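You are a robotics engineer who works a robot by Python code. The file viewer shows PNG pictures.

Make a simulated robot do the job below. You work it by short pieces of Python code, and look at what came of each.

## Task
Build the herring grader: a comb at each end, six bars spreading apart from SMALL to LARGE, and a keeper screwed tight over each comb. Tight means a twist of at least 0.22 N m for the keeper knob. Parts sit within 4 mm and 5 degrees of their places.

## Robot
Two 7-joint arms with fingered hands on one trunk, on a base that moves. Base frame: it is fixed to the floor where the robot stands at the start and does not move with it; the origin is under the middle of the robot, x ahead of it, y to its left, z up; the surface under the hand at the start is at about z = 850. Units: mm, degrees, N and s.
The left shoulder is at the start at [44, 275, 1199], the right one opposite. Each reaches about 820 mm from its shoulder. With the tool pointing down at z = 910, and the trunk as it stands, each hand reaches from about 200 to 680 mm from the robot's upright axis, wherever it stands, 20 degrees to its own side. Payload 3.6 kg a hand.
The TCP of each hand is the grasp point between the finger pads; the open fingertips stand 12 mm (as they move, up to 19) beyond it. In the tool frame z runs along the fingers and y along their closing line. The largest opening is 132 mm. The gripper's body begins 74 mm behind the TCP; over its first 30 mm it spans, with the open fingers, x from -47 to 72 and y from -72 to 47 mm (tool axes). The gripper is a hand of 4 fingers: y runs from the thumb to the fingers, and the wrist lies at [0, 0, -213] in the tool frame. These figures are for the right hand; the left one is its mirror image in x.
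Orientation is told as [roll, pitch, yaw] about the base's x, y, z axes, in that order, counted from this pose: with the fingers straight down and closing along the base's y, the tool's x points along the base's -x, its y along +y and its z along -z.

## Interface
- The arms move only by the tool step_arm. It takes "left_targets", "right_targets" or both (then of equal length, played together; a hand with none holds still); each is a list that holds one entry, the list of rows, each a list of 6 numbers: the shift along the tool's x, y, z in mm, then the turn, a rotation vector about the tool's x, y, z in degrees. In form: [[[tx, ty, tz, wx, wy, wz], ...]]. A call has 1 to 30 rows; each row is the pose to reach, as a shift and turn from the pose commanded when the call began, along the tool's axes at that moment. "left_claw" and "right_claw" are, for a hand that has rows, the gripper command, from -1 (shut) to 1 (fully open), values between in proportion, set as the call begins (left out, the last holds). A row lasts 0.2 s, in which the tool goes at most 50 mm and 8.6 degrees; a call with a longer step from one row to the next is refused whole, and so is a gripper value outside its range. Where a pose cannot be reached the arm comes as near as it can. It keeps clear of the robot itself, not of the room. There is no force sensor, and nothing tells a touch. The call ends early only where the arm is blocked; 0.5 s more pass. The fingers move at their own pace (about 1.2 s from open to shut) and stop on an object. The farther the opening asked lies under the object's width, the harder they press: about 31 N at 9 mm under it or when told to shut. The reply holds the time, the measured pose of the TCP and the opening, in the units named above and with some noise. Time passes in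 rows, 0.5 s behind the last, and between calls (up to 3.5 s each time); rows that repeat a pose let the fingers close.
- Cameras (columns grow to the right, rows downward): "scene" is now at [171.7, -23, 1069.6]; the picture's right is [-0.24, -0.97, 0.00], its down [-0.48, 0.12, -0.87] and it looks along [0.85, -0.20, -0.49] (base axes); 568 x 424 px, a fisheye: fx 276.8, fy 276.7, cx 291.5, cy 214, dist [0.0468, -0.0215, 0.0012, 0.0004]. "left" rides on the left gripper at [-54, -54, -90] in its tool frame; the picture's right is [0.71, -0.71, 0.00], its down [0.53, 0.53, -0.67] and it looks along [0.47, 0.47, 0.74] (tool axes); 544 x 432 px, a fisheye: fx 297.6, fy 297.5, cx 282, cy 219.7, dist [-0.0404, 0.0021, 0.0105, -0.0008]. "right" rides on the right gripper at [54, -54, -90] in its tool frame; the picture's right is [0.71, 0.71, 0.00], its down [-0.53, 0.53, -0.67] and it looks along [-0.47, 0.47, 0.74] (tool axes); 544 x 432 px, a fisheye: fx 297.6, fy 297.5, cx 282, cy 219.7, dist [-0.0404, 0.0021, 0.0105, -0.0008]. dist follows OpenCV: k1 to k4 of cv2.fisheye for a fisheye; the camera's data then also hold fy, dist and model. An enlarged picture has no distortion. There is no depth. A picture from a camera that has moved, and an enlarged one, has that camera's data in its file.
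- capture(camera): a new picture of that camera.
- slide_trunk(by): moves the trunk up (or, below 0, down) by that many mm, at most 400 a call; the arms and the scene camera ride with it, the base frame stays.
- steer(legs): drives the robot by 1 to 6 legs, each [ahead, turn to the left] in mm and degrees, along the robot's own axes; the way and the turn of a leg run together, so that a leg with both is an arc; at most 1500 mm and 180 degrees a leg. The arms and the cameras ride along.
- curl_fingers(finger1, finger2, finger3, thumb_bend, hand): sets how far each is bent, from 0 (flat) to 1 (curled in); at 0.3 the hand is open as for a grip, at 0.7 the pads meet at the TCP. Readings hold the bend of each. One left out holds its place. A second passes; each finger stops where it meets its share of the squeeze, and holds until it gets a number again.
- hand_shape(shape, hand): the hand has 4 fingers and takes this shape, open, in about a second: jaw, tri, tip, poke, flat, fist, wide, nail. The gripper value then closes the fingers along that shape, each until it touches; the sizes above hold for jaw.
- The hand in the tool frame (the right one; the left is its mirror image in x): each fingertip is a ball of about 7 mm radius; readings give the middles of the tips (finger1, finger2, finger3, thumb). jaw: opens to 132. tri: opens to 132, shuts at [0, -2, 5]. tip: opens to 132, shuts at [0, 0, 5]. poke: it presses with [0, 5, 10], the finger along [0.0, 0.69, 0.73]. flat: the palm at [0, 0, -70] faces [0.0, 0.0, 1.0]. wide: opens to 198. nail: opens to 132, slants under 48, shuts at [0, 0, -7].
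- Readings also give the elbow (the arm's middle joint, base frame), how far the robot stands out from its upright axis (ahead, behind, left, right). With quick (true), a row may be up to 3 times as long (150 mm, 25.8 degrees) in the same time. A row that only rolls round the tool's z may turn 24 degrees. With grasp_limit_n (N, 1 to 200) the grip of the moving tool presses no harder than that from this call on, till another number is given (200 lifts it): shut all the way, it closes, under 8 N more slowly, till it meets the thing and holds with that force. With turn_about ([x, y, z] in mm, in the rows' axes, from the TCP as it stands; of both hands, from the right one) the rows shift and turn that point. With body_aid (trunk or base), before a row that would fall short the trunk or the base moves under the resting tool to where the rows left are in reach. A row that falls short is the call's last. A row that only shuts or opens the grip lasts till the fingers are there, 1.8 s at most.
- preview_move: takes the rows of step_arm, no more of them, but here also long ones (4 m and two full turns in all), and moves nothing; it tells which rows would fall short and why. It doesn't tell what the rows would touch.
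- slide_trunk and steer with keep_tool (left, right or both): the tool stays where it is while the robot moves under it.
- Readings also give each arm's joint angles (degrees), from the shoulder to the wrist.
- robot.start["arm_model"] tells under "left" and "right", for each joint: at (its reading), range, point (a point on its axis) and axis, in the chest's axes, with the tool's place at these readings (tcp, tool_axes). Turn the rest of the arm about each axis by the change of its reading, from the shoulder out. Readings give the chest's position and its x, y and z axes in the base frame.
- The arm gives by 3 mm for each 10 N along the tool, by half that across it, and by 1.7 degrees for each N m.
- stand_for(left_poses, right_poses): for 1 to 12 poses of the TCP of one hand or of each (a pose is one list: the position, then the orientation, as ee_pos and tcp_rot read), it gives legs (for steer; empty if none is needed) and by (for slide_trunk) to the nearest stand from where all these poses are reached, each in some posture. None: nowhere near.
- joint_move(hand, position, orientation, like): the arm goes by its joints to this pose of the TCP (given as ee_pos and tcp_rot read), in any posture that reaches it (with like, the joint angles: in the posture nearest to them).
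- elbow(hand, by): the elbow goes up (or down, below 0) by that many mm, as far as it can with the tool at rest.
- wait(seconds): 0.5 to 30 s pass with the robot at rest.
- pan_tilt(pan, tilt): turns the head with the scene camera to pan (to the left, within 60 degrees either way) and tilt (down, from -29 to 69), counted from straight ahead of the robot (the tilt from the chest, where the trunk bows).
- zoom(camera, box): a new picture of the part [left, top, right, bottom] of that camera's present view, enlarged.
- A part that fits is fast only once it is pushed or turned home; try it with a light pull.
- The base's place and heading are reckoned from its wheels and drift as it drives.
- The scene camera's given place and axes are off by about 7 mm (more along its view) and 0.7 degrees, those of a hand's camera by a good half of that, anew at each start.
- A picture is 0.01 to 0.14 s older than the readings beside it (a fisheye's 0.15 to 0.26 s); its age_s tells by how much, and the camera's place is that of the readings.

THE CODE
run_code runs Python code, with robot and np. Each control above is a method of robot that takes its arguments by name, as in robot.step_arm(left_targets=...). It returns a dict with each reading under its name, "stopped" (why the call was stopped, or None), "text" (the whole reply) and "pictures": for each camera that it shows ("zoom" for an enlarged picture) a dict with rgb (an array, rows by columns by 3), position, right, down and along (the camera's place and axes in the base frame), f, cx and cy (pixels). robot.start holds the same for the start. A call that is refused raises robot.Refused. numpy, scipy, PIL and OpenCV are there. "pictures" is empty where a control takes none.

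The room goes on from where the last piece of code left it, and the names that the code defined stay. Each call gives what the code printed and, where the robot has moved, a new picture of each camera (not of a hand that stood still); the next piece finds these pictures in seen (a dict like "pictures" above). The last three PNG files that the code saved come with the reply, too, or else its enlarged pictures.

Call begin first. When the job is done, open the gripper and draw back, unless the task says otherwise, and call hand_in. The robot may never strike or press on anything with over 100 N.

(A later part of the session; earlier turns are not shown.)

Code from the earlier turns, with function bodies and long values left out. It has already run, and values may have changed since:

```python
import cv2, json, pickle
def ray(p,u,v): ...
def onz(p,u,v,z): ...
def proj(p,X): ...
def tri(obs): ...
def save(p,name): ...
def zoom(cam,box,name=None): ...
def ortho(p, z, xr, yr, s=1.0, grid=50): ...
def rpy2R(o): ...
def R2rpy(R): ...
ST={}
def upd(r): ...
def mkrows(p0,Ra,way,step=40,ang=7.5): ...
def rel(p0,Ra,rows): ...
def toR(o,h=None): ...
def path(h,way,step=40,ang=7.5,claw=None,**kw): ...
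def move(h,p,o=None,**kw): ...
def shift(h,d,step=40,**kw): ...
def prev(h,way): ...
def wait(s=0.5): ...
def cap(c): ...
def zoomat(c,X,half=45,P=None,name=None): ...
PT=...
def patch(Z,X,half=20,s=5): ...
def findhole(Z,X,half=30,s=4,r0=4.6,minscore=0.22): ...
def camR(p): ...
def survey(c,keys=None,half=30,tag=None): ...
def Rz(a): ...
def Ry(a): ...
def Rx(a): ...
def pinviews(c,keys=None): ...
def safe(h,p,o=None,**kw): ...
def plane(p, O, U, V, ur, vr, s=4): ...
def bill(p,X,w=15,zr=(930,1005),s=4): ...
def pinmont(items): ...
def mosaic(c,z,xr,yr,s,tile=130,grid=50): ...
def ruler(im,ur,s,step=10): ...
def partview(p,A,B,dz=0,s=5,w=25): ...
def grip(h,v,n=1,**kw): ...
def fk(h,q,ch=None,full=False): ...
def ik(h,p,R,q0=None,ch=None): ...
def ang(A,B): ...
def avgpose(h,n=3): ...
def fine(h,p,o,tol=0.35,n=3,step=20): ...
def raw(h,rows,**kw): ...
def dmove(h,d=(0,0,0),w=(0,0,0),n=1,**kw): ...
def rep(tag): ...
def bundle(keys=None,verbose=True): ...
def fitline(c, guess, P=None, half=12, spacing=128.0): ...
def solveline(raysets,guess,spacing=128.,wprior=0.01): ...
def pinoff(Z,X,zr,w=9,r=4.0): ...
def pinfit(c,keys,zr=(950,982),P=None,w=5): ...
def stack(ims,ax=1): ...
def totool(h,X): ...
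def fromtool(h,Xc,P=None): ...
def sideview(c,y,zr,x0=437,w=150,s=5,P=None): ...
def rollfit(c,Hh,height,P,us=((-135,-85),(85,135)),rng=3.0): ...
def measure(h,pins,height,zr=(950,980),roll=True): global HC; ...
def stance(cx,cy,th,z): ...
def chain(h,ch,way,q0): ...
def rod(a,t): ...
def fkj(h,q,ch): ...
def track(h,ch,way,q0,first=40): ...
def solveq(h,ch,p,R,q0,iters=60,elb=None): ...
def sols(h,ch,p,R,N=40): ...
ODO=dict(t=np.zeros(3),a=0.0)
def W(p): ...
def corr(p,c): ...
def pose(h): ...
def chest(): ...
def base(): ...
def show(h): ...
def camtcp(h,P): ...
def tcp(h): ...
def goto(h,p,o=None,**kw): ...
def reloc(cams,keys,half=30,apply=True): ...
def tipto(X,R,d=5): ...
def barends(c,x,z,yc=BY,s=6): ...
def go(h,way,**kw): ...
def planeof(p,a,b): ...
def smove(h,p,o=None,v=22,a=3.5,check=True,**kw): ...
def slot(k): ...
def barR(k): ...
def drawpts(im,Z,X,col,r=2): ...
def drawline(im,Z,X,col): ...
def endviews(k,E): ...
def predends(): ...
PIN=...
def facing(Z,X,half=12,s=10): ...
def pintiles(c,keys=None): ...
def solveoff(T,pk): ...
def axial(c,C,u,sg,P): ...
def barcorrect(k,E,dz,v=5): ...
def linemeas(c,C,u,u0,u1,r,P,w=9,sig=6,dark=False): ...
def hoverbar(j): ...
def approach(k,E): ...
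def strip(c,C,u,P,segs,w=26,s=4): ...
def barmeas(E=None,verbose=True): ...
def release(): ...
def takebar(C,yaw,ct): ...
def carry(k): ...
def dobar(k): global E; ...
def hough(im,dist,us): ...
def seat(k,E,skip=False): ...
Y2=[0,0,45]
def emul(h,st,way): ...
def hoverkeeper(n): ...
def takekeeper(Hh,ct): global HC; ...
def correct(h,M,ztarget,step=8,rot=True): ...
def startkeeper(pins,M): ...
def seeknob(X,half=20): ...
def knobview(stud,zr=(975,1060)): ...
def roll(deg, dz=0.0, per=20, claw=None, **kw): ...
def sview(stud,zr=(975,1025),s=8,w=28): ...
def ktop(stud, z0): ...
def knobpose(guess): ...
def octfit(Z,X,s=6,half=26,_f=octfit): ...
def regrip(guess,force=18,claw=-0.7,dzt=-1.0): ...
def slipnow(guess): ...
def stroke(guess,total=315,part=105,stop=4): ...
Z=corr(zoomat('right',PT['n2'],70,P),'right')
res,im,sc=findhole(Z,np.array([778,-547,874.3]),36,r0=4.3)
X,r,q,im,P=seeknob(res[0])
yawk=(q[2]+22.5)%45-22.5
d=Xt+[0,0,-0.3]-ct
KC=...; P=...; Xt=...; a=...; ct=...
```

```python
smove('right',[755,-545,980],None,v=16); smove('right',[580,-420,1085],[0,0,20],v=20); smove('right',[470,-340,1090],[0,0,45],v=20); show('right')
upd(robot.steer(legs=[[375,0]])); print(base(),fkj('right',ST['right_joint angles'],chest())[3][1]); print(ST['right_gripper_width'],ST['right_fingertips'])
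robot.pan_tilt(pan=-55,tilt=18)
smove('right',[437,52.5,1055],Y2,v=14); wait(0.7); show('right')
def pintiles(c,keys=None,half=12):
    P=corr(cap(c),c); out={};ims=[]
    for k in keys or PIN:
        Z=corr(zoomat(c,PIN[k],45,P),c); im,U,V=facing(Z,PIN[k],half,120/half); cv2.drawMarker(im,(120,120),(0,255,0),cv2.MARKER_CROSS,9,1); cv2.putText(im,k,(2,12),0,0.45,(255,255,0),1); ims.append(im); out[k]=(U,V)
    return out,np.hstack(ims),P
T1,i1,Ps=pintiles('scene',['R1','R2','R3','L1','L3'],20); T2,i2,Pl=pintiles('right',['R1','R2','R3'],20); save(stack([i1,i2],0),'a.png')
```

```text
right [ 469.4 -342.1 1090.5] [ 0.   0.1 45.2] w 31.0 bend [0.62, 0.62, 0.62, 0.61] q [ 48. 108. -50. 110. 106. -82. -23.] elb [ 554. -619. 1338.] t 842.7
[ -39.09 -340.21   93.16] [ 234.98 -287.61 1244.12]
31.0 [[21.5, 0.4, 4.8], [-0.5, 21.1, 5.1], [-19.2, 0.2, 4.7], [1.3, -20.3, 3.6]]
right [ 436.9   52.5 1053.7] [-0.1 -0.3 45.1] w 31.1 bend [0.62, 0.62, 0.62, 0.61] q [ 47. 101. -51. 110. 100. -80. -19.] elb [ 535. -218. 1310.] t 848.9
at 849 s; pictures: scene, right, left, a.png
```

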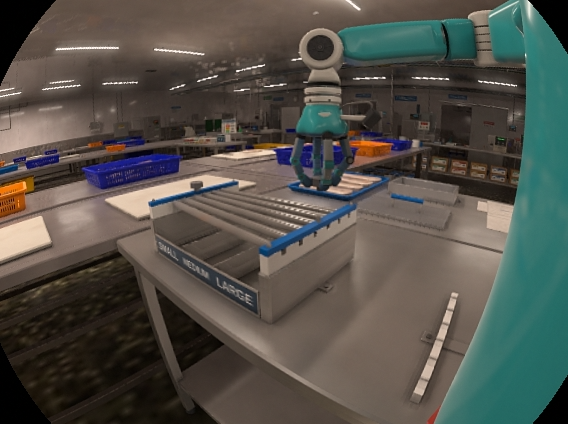

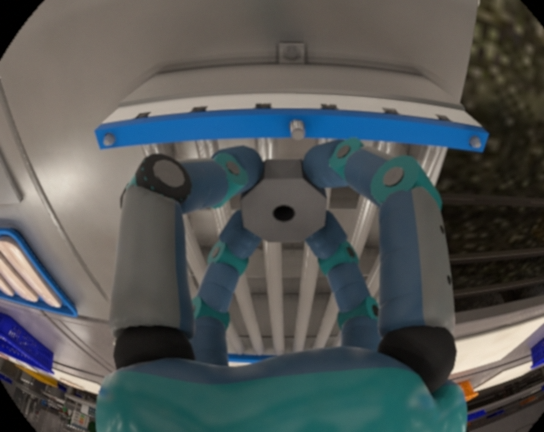

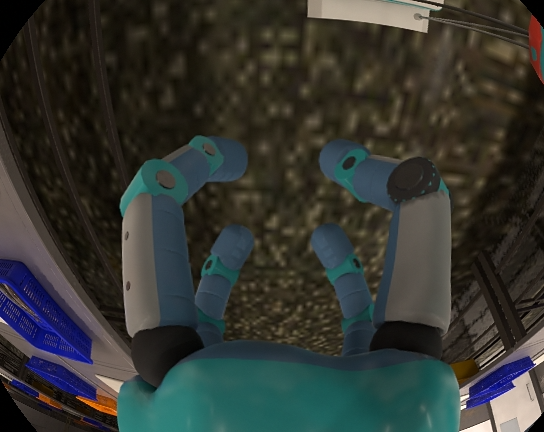

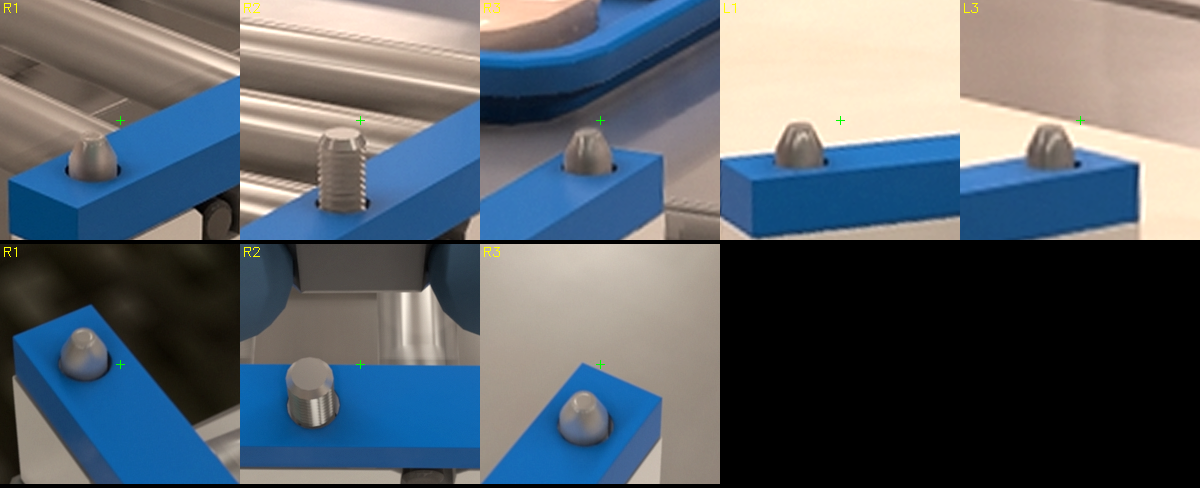

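```python
s1=solveoff(T1,dict(R1=(-4.5,-3.2),R2=(-2.8,-2.3),R3=(-2,-1.8),L1=(-6.5,-1),L3=(-4.8,-1))); s2=solveoff(T2,dict(R1=(-6,4.3),R2=(-8.3,-1.7),R3=(-2.7,-6.2))); print(s1,s2)
ODO['t'][:2]-=(s1[0][:2]+s2[0][:2])/2
P=corr(cap('right'),'right'); K=fromtool('right',KC,P); print(K)
dmove('right',[437-K[0],52.5-K[1],1048-K[2]],n=3); wait(0.7); show('right')
P=corr(cap('right'),'right'); Xt,a,ct,im4=knobpose(fromtool('right',KC,P)); print(Xt,Xt-ct)
save(stack([knobview('R2'),im4]),'a.png')
```

```text
(array([-7.84, -1.56,  0.07]), np.float64(0.4575159561280051)) (array([-8.36, -1.9 , -0.31]), np.float64(0.09591677520045305))
[ 444.89   53.74 1059.6 ]
right [ 436.3   52.9 1042.6] [-0.1 -0.3 45.1] w 31.1 bend [0.62, 0.62, 0.62, 0.61] q [ 46. 100. -51. 111.  99. -79. -17.] elb [ 541. -211. 1308.] t 850.7
hole [ 435.83   52.21 1047.85] 4.28 oct [ 0.01  0.    0.57 16.45] camtcp [ 435.61   51.9  1043.79]
[ 435.84   52.88 1047.08] [0.22 0.98 3.29]
scene U [ 0.54 -0.84  0.  ]
right U [ 1.   -0.01  0.  ]
at 851 s; pictures: scene, right, a.png
```

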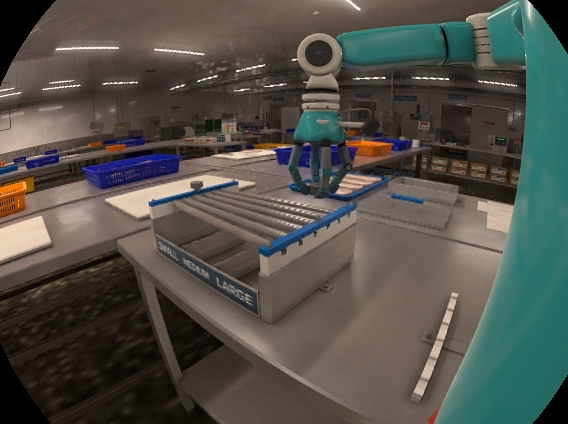

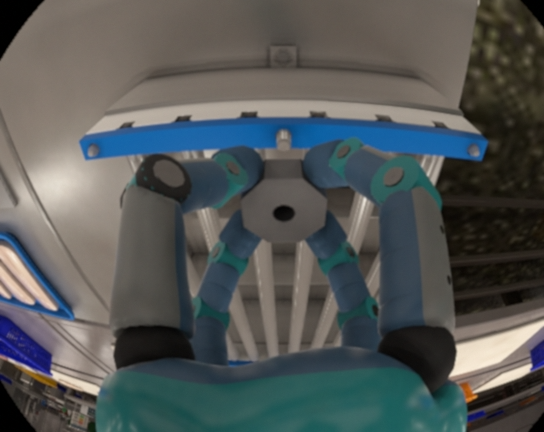

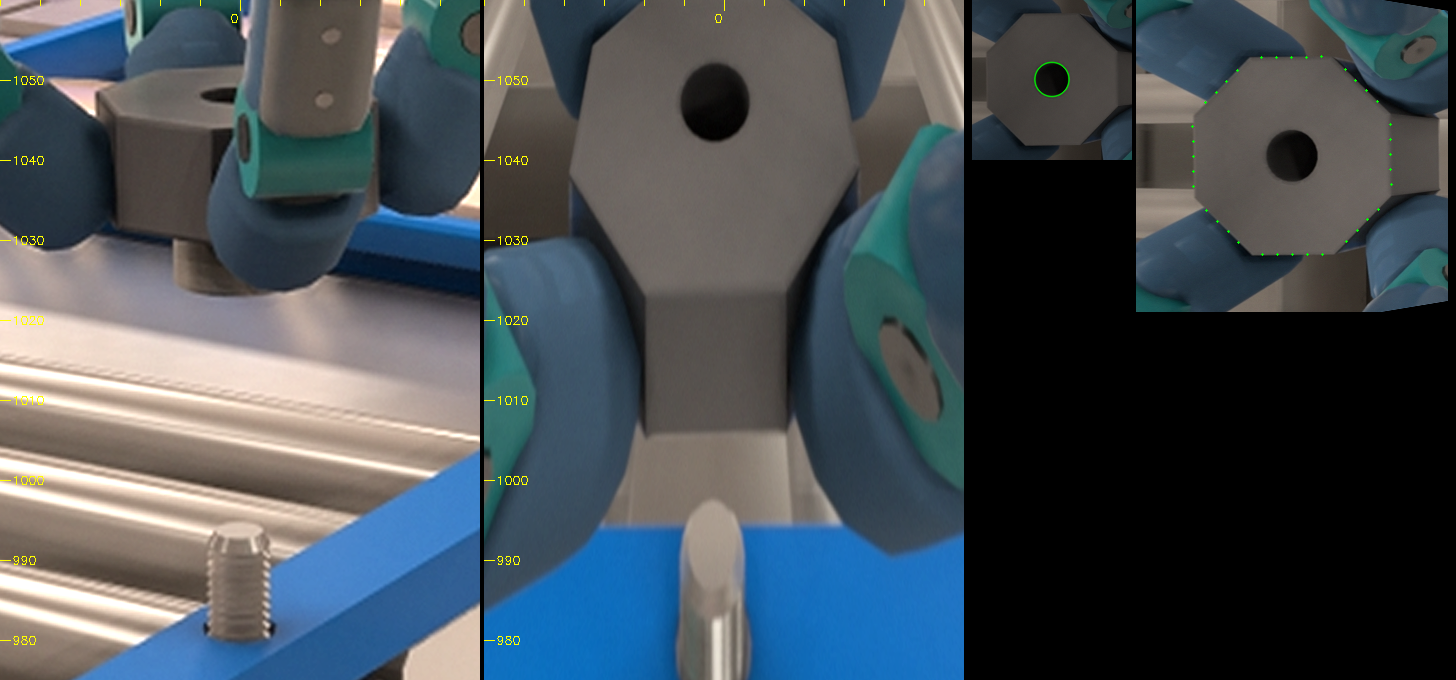

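```python
dmove('right',[-0.3,-0.3,-28.5],n=8); wait(0.7); show('right')
P=corr(cap('right'),'right'); Xt,a,ct,im4=knobpose(fromtool('right',KC,P)); print(Xt)
T2,i2,_=pintiles('right',['R1','R3']); print(T2)
save(stack([knobview('R2',(975,1030)),i2]),'a.png')
```

```text
right [ 437.1   53.2 1014.2] [-0.1 -0.3 45.1] w 31.1 bend [0.62, 0.62, 0.62, 0.61] q [ 43.  99. -53. 111.  96. -76. -16.] elb [ 544. -211. 1295.] t 853.5
hole [ 436.25   52.72 1018.76] 4.28 oct [ 0.01 -0.05  0.6  16.46] camtcp [ 436.12   52.4  1014.69]
[ 436.26   53.31 1018.02]
{'R1': (array([ 0.51,  0.86, -0.  ]), array([-0.54,  0.32,  0.78])), 'R3': (array([ 0.51, -0.86,  0.  ]), array([0.54, 0.32, 0.78]))}
scene U [ 0.54 -0.84  0.  ]
right U [ 1. -0.  0.]
at 854 s; pictures: scene, right, a.png
```

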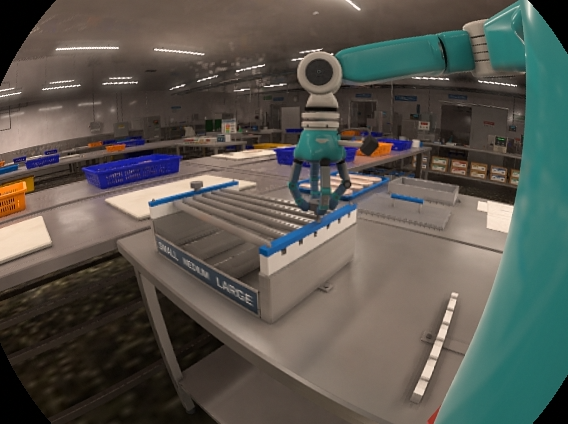

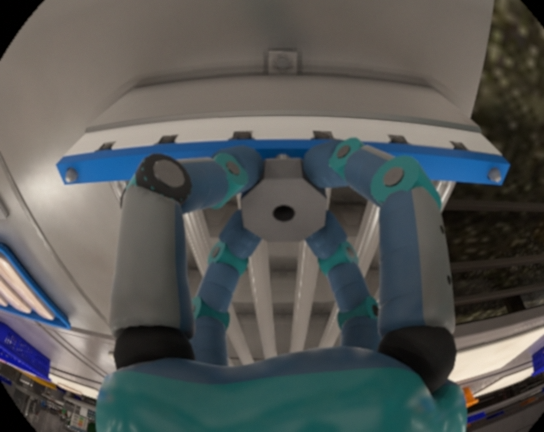

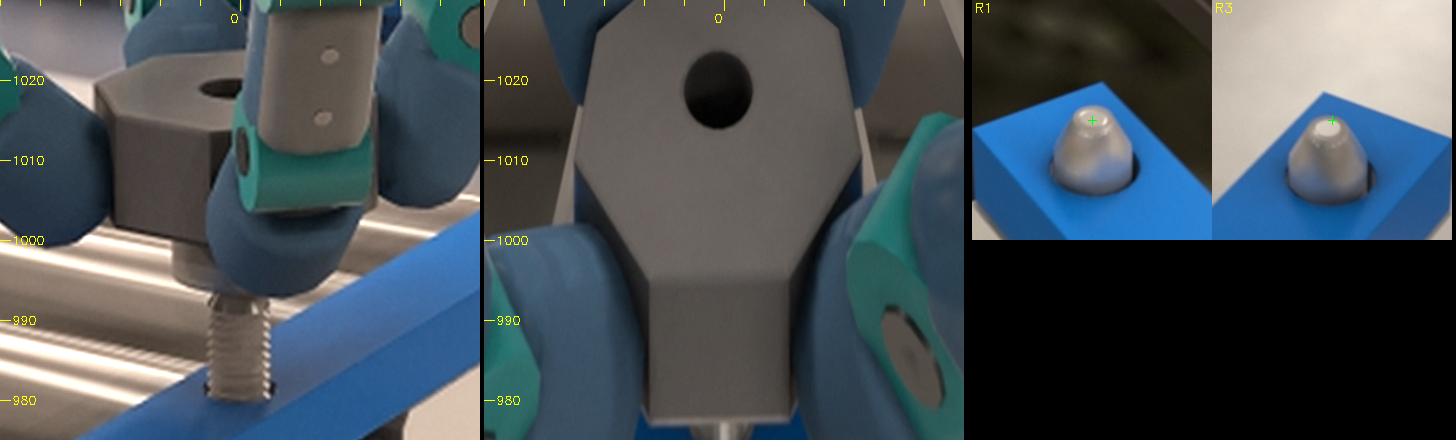

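```python
dmove('right',[0.1,-0.4,-4.5],n=5); wait(0.6); ims=[sview('R2')]; show('right')
dmove('right',[0,0,-4.5],n=5); wait(0.6); ims.append(sview('R2')); show('right'); print(ST['right_fingertips'])
save(stack(ims),'a.png')
```

```text
right [ 436.7   52.8 1008.3] [-0.2 -0.3 45. ] w 31.2 bend [0.62, 0.62, 0.62, 0.61] q [ 43.  98. -53. 111.  96. -75. -16.] elb [ 541. -210. 1294.] t 855.6
right [ 436.    52.4 1004.1] [-0.2 -0.2 45. ] w 31.0 bend [0.62, 0.62, 0.62, 0.61] q [ 43.  98. -53. 111.  95. -75. -16.] elb [ 543. -207. 1290.] t 857.7
[[21.5, 0.4, 4.8], [-0.5, 21.1, 5.1], [-19.2, 0.2, 4.7], [1.3, -20.3, 3.6]]
at 858 s; pictures: scene, right, a.png
```

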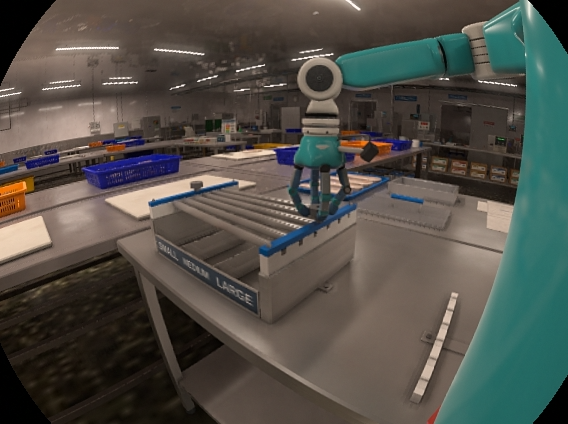

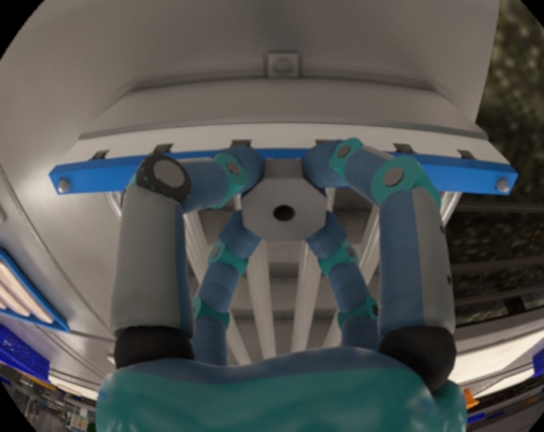

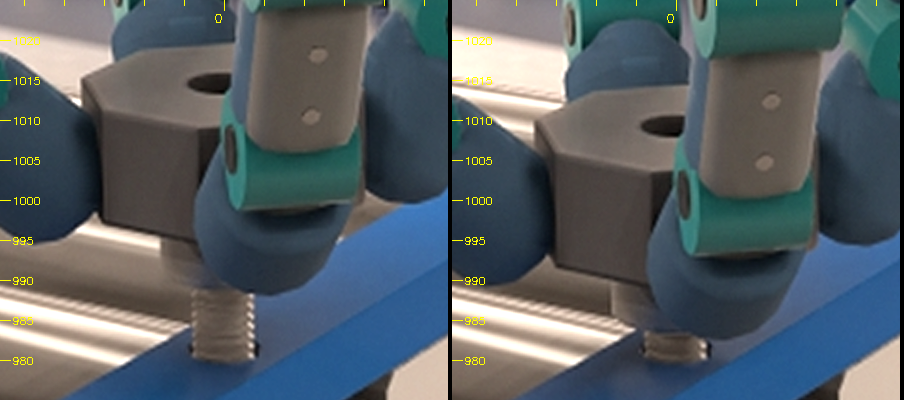

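```python
grip('right',-0.1); wait(0.5); dmove('right',[0,0,3]); roll(-135,per=22); wait(0.6); show('right'); ims=[sview('R2',s=6)]; print(ktop('R2',1009))
G=np.array([436.6,52.5,1009.3])
for i in range(4):
    Xt,a=regrip(G,dzt=-0.7); done,hit,_=stroke(G-[0,0,0.5],total=315,part=157.5)
    if hit: break
    grip('right',-0.1); roll(-315,per=22); wait(0.6); print(ktop('R2',int(G[2]-1))); G[2]-=1.1; ims.append(sview('R2',s=6))
save(stack(ims[:5]),'a.png'); show('right')
```

```text
right [ 436.8   53.9 1007.5] [  -0.2    0.2 -179.9] w 59.6 bend [0.52, 0.52, 0.52, 0.52] q [  41.   98.  -51.  111.   95.  -75. -151.] elb [ 545. -209. 1290.] t 862.7
(np.float64(1009.06), np.float64(-0.31))
hole [ 435.61   51.32 1009.3 ] 4.3 oct [ 0.08  0.07  0.61 16.55] camtcp [ 436.58   51.67 1009.52]
knob [ 435.54   51.24 1009.05] flat 0.6 shift [-1.03 -0.42 -1.18] dyaw 0.6
33.6 [[20.8, 0.2, 4.1], [0.2, 20.2, 4.0], [-20.3, 0.2, 4.4], [-0.2, -20.8, 4.7]]
turned 158 knob-in-hand 1.0 wrist lag -0.25 knob flat 23.8 33.6 [[20.8, 0.2, 4.1], [0.2, 20.2, 4.0], [-20.3, 0.2, 4.4], [-0.2, -20.8, 4.7]]
turned 315 knob-in-hand 0.4 wrist lag -0.01 knob flat 1.0 33.1 [[20.8, 0.2, 4.1], [0.2, 20.2, 4.0], [-20.3, 0.2, 4.4], [0.6, -20.4, 3.9]]
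(np.float64(1008.06), np.float64(-0.44))
hole [ 436.56   50.82 1008.2 ] 4.3 oct [ 0.1   0.1   1.09 16.59] camtcp [ 436.88   51.1  1007.48]
knob [ 436.62   50.87 1008.13] flat 1.1 shift [-0.26 -0.23 -0.05] dyaw 0.7
28.7 [[20.9, 0.0, 4.8], [0.0, 19.3, 4.9], [-19.2, 0.0, 4.7], [-0.2, -21.3, 5.1]]
turned 158 knob-in-hand 0.5 wrist lag -0.09 knob flat 23.5 28.2 [[20.9, 0.0, 4.8], [0.0, 19.3, 4.9], [-19.2, 0.0, 4.7], [0.5, -20.3, 5.7]]
turned 315 knob-in-hand 1.3 wrist lag -0.23 knob flat 1.6 28.2 [[20.9, 0.0, 4.8], [0.0, 19.3, 4.9], [-19.2, 0.0, 4.7], [0.5, -20.3, 5.7]]
(np.float64(1006.94), np.float64(-0.31))
hole [ 436.     51.98 1007.1 ] 4.26 oct [ 0.1   0.08  0.97 16.4 ] camtcp [ 434.72   51.35 1004.62]
knob [ 435.5    51.4  1006.02] flat 1.0 shift [0.77 0.05 0.7 ] dyaw -0.5
28.9 [[20.7, 0.2, 5.8], [-0.2, 19.7, 5.4], [-20.1, 0.4, 4.5], [-0.2, -20.1, 4.6]]
turned 158 knob-in-hand 0.3 wrist lag -0.30 knob flat 23.4 28.8 [[20.7, 0.2, 5.8], [-0.2, 19.7, 5.4], [-20.1, 0.4, 4.5], [-0.2, -20.1, 4.6]]
turned 315 knob-in-hand 0.9 wrist lag -0.29 knob flat 1.6 28.9 [[20.7, 0.2, 5.8], [0.1, 20.3, 4.1], [-20.1, 0.4, 4.5], [-0.2, -20.1, 4.6]]
(np.float64(1005.81), np.float64(-0.31))
hole [ 435.7    51.55 1006.  ] 4.27 oct [ 0.09  0.05  1.01 16.41] camtcp [ 435.73   51.19 1004.49]
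knob [ 435.17   50.98 1004.95] flat 1.0 shift [-0.55 -0.21 -0.24] dyaw 0.4
31.0 [[20.6, 0.0, 5.0], [-0.5, 20.8, 3.8], [-20.3, -0.4, 3.4], [0.0, -20.5, 4.7]]
turned 158 knob-in-hand 1.2 wrist lag -0.13 knob flat 24.2 31.5 [[21.1, -0.8, 3.8], [0.3, 19.7, 3.9], [-20.3, -0.4, 3.4], [0.5, -19.9, 4.1]]
turned 315 knob-in-hand 1.3 wrist lag 0.41 knob flat 2.2 31.1 [[21.8, 0.0, 4.7], [0.3, 21.2, 4.2], [-20.3, -0.4, 3.4], [-0.7, -20.9, 4.2]]
(np.float64(1004.81), np.float64(-0.44))
right [ 435.7   53.2 1003.2] [   0.1    0.  -179. ] w 59.6 bend [0.52, 0.52, 0.52, 0.52] q [  39.   97.  -49.  110.   95.  -76. -152.] elb [ 546. -211. 1287.] t 930.6
at 931 s; pictures: scene, right, a.png
```

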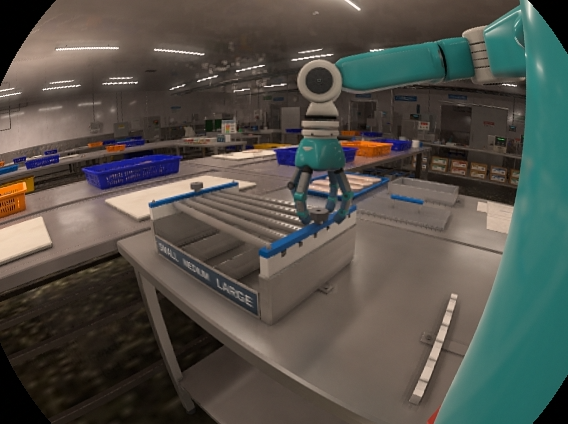

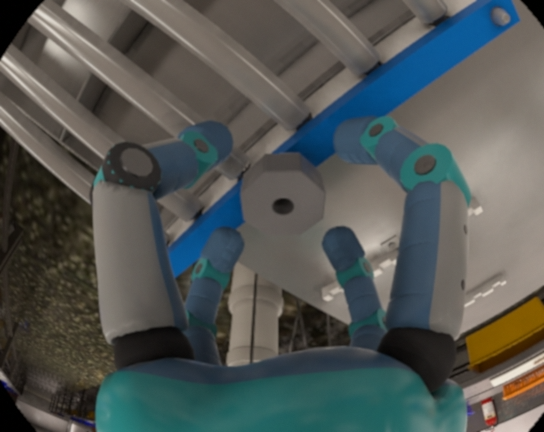

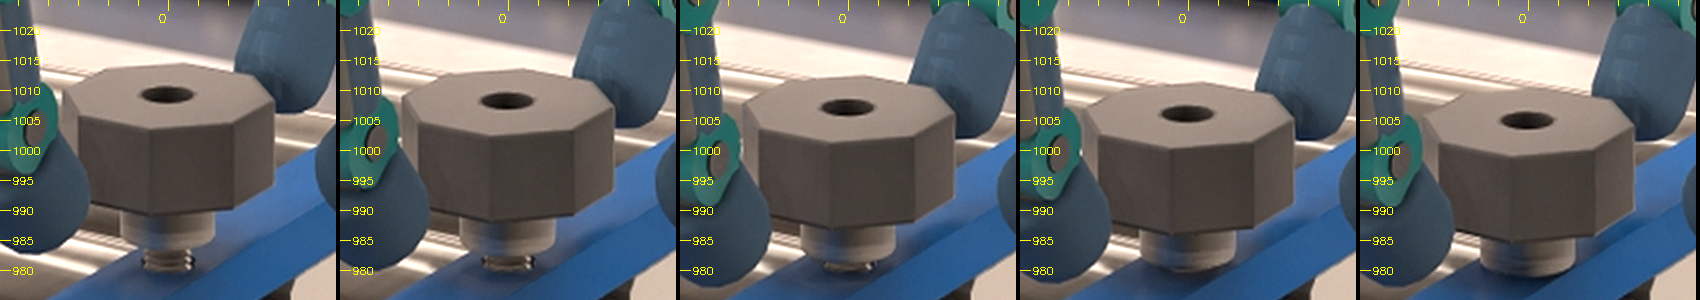

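```python
Xt,a=regrip(G,dzt=-0.3); done,hit,_=stroke(G-[0,0,0.3],total=270,part=45)
grip('right',-0.1); roll(-done,per=22); wait(0.6); print(ktop('R2',1004)); G[2]=1004.0; i0=sview('R2')
Xt,a=regrip(G,force=200,claw=-1,dzt=-0.3); done,hit,ims=stroke(G,total=250,part=10,stop=7)
save(stack([i0,sview('R2')]+[cv2.resize(i,(240,240)) for i in ims[-2:]]),'a.png'); print(done,hit); show('right')
```

```text
hole [ 435.69   52.83 1004.9 ] 4.33 oct [ 0.1   0.07  1.54 16.63] camtcp [ 435.95   53.17 1005.29]
knob [ 435.87   52.99 1005.06] flat 1.5 shift [-0.08 -0.17 -0.54] dyaw 0.6
31.9 [[20.7, -0.2, 4.2], [-0.5, 21.4, 4.4], [-19.5, 0.0, 4.7], [-0.6, -21.4, 5.1]]
turned 45 knob-in-hand 0.6 wrist lag 0.24 knob flat 2.2 31.4 [[20.7, -0.2, 4.2], [-0.3, 20.0, 4.4], [-19.5, 0.0, 4.7], [0.3, -19.9, 3.8]]
turned 90 knob-in-hand 0.6 wrist lag 0.04 knob flat 2.0 31.4 [[20.7, -0.2, 4.2], [-0.3, 20.0, 4.4], [-19.5, 0.0, 4.7], [0.3, -19.9, 3.8]]
turned 135 knob-in-hand 0.6 wrist lag 0.18 knob flat 2.0 31.6 [[20.7, -0.2, 4.2], [-0.3, 20.0, 4.4], [-19.5, 0.0, 4.7], [0.3, -19.9, 3.8]]
turned 180 knob-in-hand 0.7 wrist lag 0.05 knob flat 2.1 31.6 [[20.7, -0.2, 4.2], [0.0, 21.4, 3.3], [-19.5, 0.0, 4.7], [0.3, -19.9, 3.8]]
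turned 225 knob-in-hand 0.7 wrist lag 0.34 knob flat 2.3 31.9 [[20.7, -0.2, 4.2], [0.3, 20.9, 5.3], [-19.5, 0.0, 4.7], [0.3, -19.9, 3.8]]
turned 270 knob-in-hand 2.1 wrist lag 0.46 knob flat 3.7 31.4 [[20.7, -0.2, 4.2], [0.3, 20.9, 5.3], [-19.5, 0.0, 4.7], [0.3, -19.9, 3.8]]
(np.float64(1004.06), np.float64(-0.31))
hole [ 434.46   51.3  1004.  ] 4.35 oct [ 0.11  0.07  4.16 16.71] camtcp [ 434.36   51.22 1003.41]
knob [ 434.91   51.74 1004.61] flat 4.2 shift [0.54 0.52 0.91] dyaw 2.4
29.9 [[21.2, -0.4, 3.5], [0.2, 20.2, 5.3], [-18.9, -0.1, 3.8], [-0.2, -20.5, 4.5]]
turned 10 knob-in-hand 0.9 wrist lag 0.65 knob flat 41.0 29.9 [[21.2, -0.4, 3.5], [0.2, 20.2, 5.3], [-18.9, -0.1, 3.8], [-0.2, -20.5, 4.5]]
turned 20 knob-in-hand 1.2 wrist lag 0.80 knob flat 31.6 29.9 [[21.2, -0.4, 3.5], [0.2, 20.2, 5.3], [-18.9, -0.1, 3.8], [-0.2, -20.5, 4.5]]
turned 30 knob-in-hand 0.9 wrist lag 0.78 knob flat 21.4 29.9 [[21.2, -0.4, 3.5], [0.2, 20.2, 5.3], [-18.9, -0.1, 3.8], [-0.2, -20.5, 4.5]]
turned 40 knob-in-hand 1.7 wrist lag 0.90 knob flat 12.2 29.9 [[21.2, -0.4, 3.5], [0.2, 20.2, 5.3], [-18.9, -0.1, 3.8], [-0.2, -20.5, 4.5]]
turned 50 knob-in-hand 2.1 wrist lag 0.88 knob flat 2.4 30.0 [[21.2, -0.4, 3.5], [0.2, 20.2, 5.3], [-18.9, -0.1, 3.8], [-0.2, -20.5, 4.5]]
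turned 60 knob-in-hand 2.6 wrist lag 0.78 knob flat 38.0 30.1 [[21.2, -0.4, 3.5], [-0.1, 19.7, 4.6], [-18.9, -0.1, 3.8], [-0.2, -20.5, 4.5]]
turned 70 knob-in-hand 3.3 wrist lag 1.29 knob flat 29.2 30.1 [[21.2, -0.4, 3.5], [-0.1, 19.7, 4.6], [-18.9, -0.1, 3.8], [-0.2, -20.5, 4.5]]
turned 80 knob-in-hand 3.0 wrist lag 1.01 knob flat 18.6 30.1 [[21.2, -0.4, 3.5], [-0.1, 19.7, 4.6], [-18.9, -0.1, 3.8], [-0.2, -20.5, 4.5]]
turned 90 knob-in-hand 3.5 wrist lag 1.54 knob flat 9.6 30.1 [[21.2, -0.4, 3.5], [-0.1, 19.7, 4.6], [-19.0, 0.2, 4.4], [-0.2, -20.5, 4.5]]
turned 100 knob-in-hand 3.3 wrist lag 1.22 knob flat 44.0 30.1 [[21.2, -0.4, 3.5], [-0.1, 19.7, 4.6], [-19.0, 0.2, 4.4], [-0.2, -20.5, 4.5]]
turned 110 knob-in-hand 5.3 wrist lag 1.65 knob flat 36.5 30.1 [[21.2, -0.4, 3.5], [-0.1, 19.7, 4.6], [-19.0, 0.2, 4.4], [-0.2, -20.5, 4.5]]
turned 120 knob-in-hand 10.7 wrist lag 2.93 knob flat 33.2 30.3 [[21.2, -0.4, 3.5], [-0.1, 19.7, 4.6], [-18.2, -0.3, 5.0], [-0.2, -20.5, 4.5]]
120 True
right [ 436.1   53.1 1001.3] [-0.2  0.1 67. ] w 30.3 bend [0.62, 0.63, 0.63, 0.61] q [ 38.  97. -49. 110.  94. -75. -38.] elb [ 544. -208. 1288.] t 968.2
at 968 s; pictures: scene, right, a.png
```

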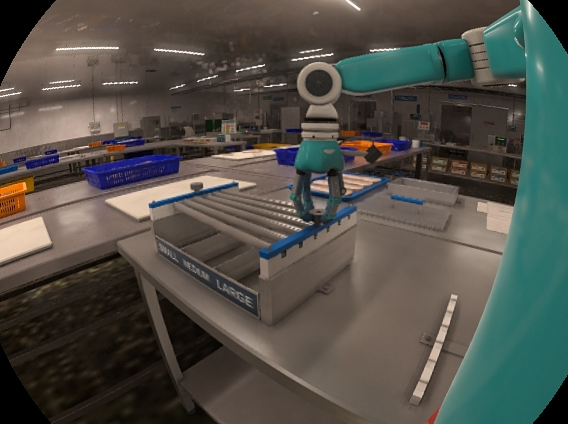

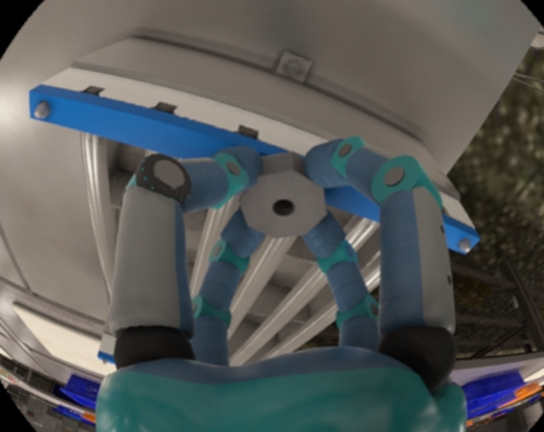

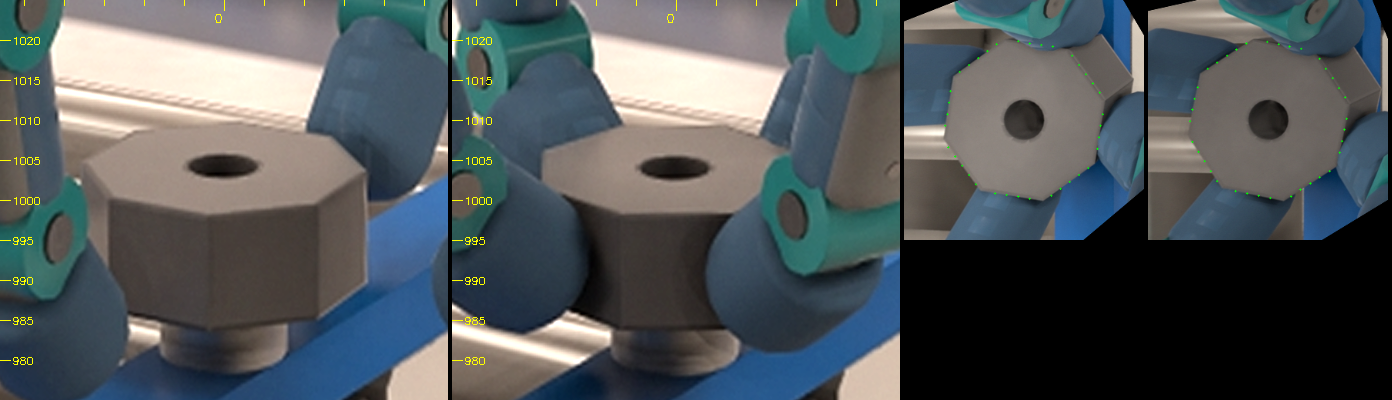

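```python
y0=R2rpy(pose('right')[1])[2]
grip('right',-0.05); wait(1.0); s,y,a,im,c=slipnow(G); print('flat now',a%45,'spring back',y-y0)
dmove('right',[0,0,60],n=6); smove('right',[437,100,1120],Y2,v=20,right_claw=1.0); wait(0.7); show('right')
def topend(y):
    P=corr(cap('right'),'right'); out=[]
    for a,b in((-150,-50),(-50,50),(50,150)):
        Z=corr(zoomat('right',[437+(a+b)/2,y,970],75,P),'right'); out.append(plane(Z,[437,y,974],[1,0,0],[0,1,0],(a,b),(-30,30),5))
    return ruler(np.hstack(out),(-150,150),5)
i1=topend(58)
i2=sideview('scene',44.5,(935,1015),s=5)
save(stack([i1,i2],0),'a.png')
```

```text
flat now 33.9235055581596 spring back -2.6999999999999744
right [ 435.6  102.  1120.8] [-0.  -0.1 45. ] w 131.8 bend [0.3, 0.29, 0.29, 0.3] q [ 56.  92. -45.  98.  99. -96. -20.] elb [ 532. -172. 1300.] t 975.0
at 975 s; pictures: scene, right, a.png
```

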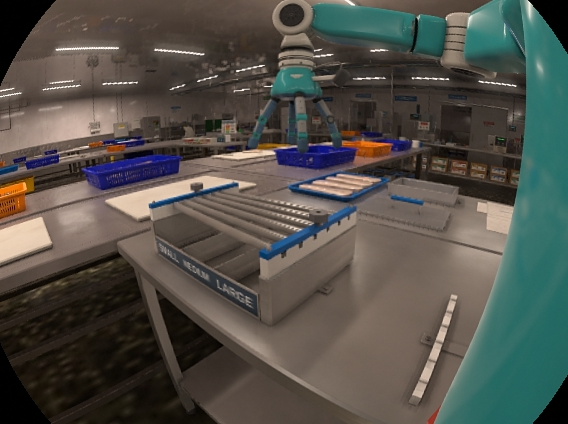

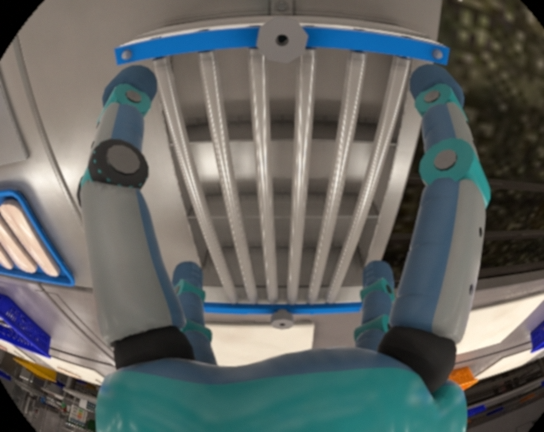

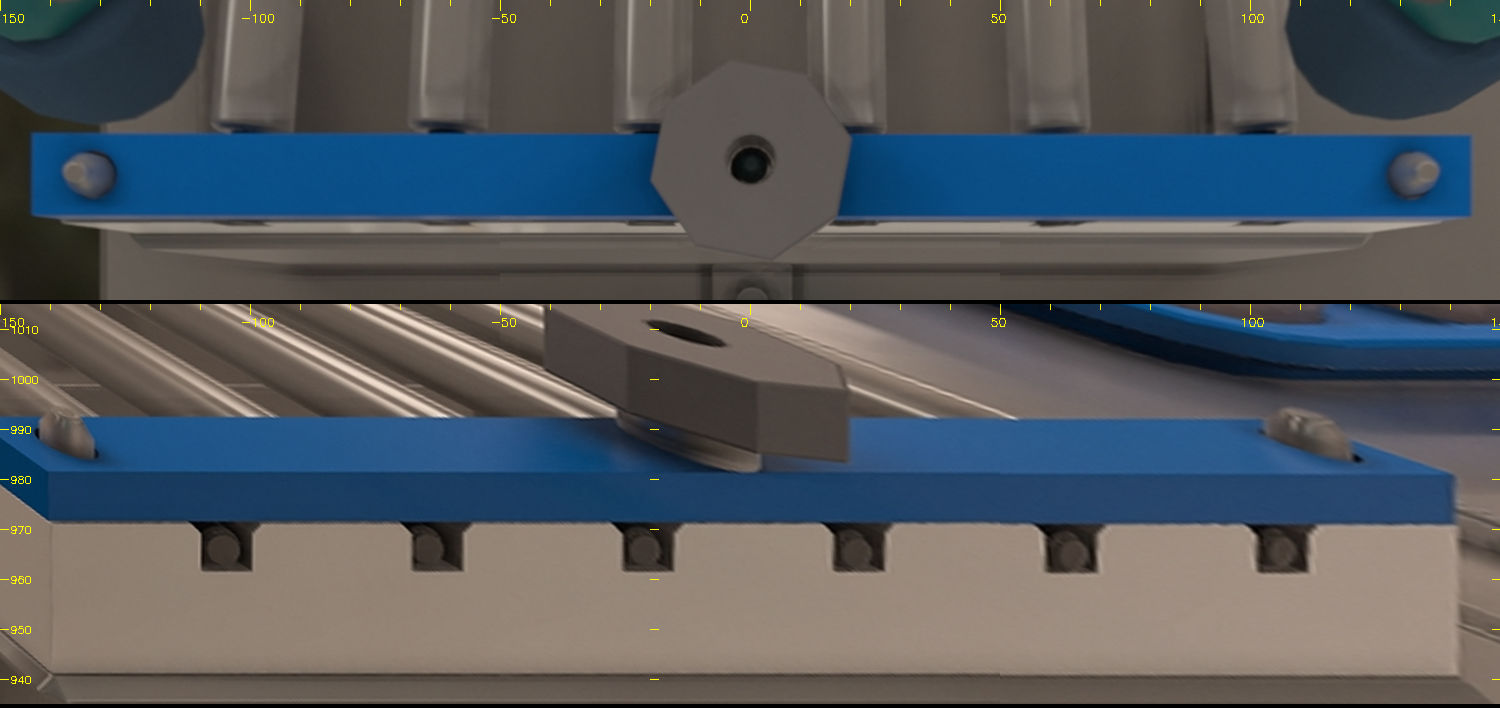

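```python
smove('right',[330,-20,1170],Y2,v=20); grip('left',1.0); robot.pan_tilt(pan=-52,tilt=25); wait(1.0); show('right'); show('left')
zoomat('scene',[437,200,940],130,name='a.png')
```

```text
right [ 329.2  -19.7 1168.8] [-0.  -0.1 45. ] w 131.8 bend [0.3, 0.29, 0.29, 0.3] q [ 59. 103. -37. 130. 115. -96.   6.] elb [ 534. -223. 1343.] t 980.5
left [-318.6    2.4 1167.7] [-0.2  0.1 47.9] w 131.7 bend [0.3, 0.3, 0.3, 0.3] q [103.  79. -81. 124. -66.  88. -70.] elb [-557. -159. 1382.] t 980.5
at 980 s; pictures: scene, right, left, a.png
```

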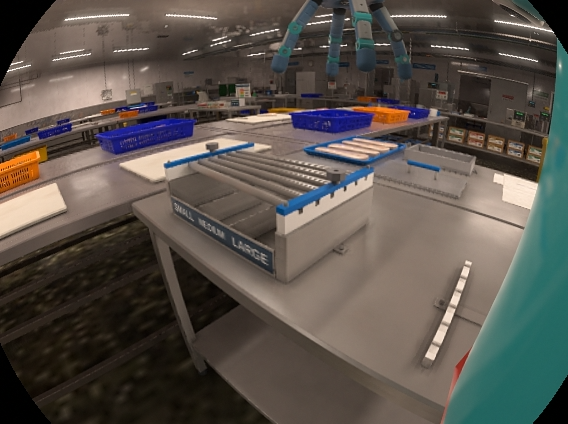

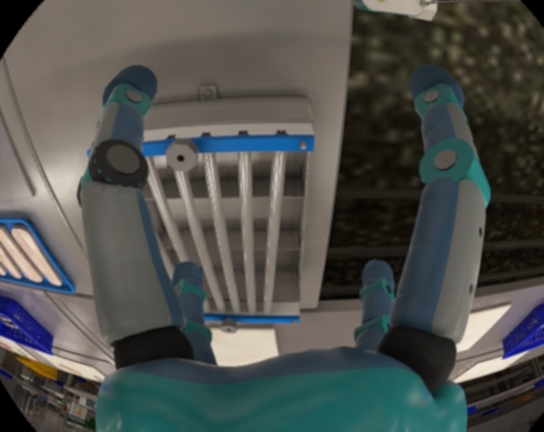

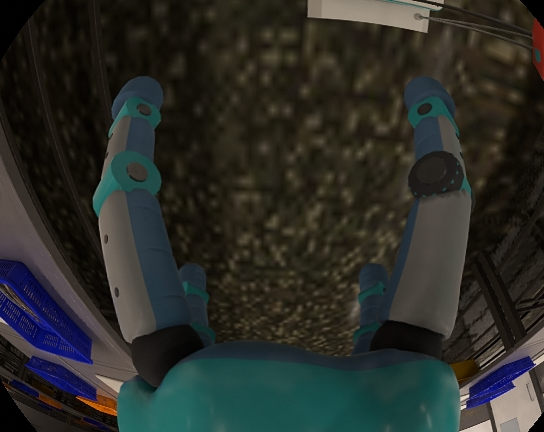

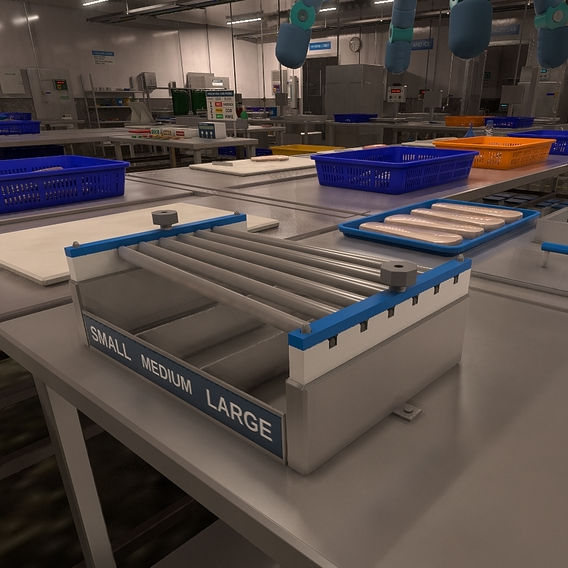

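Request:
hand_in()

```text
Handed in.
```

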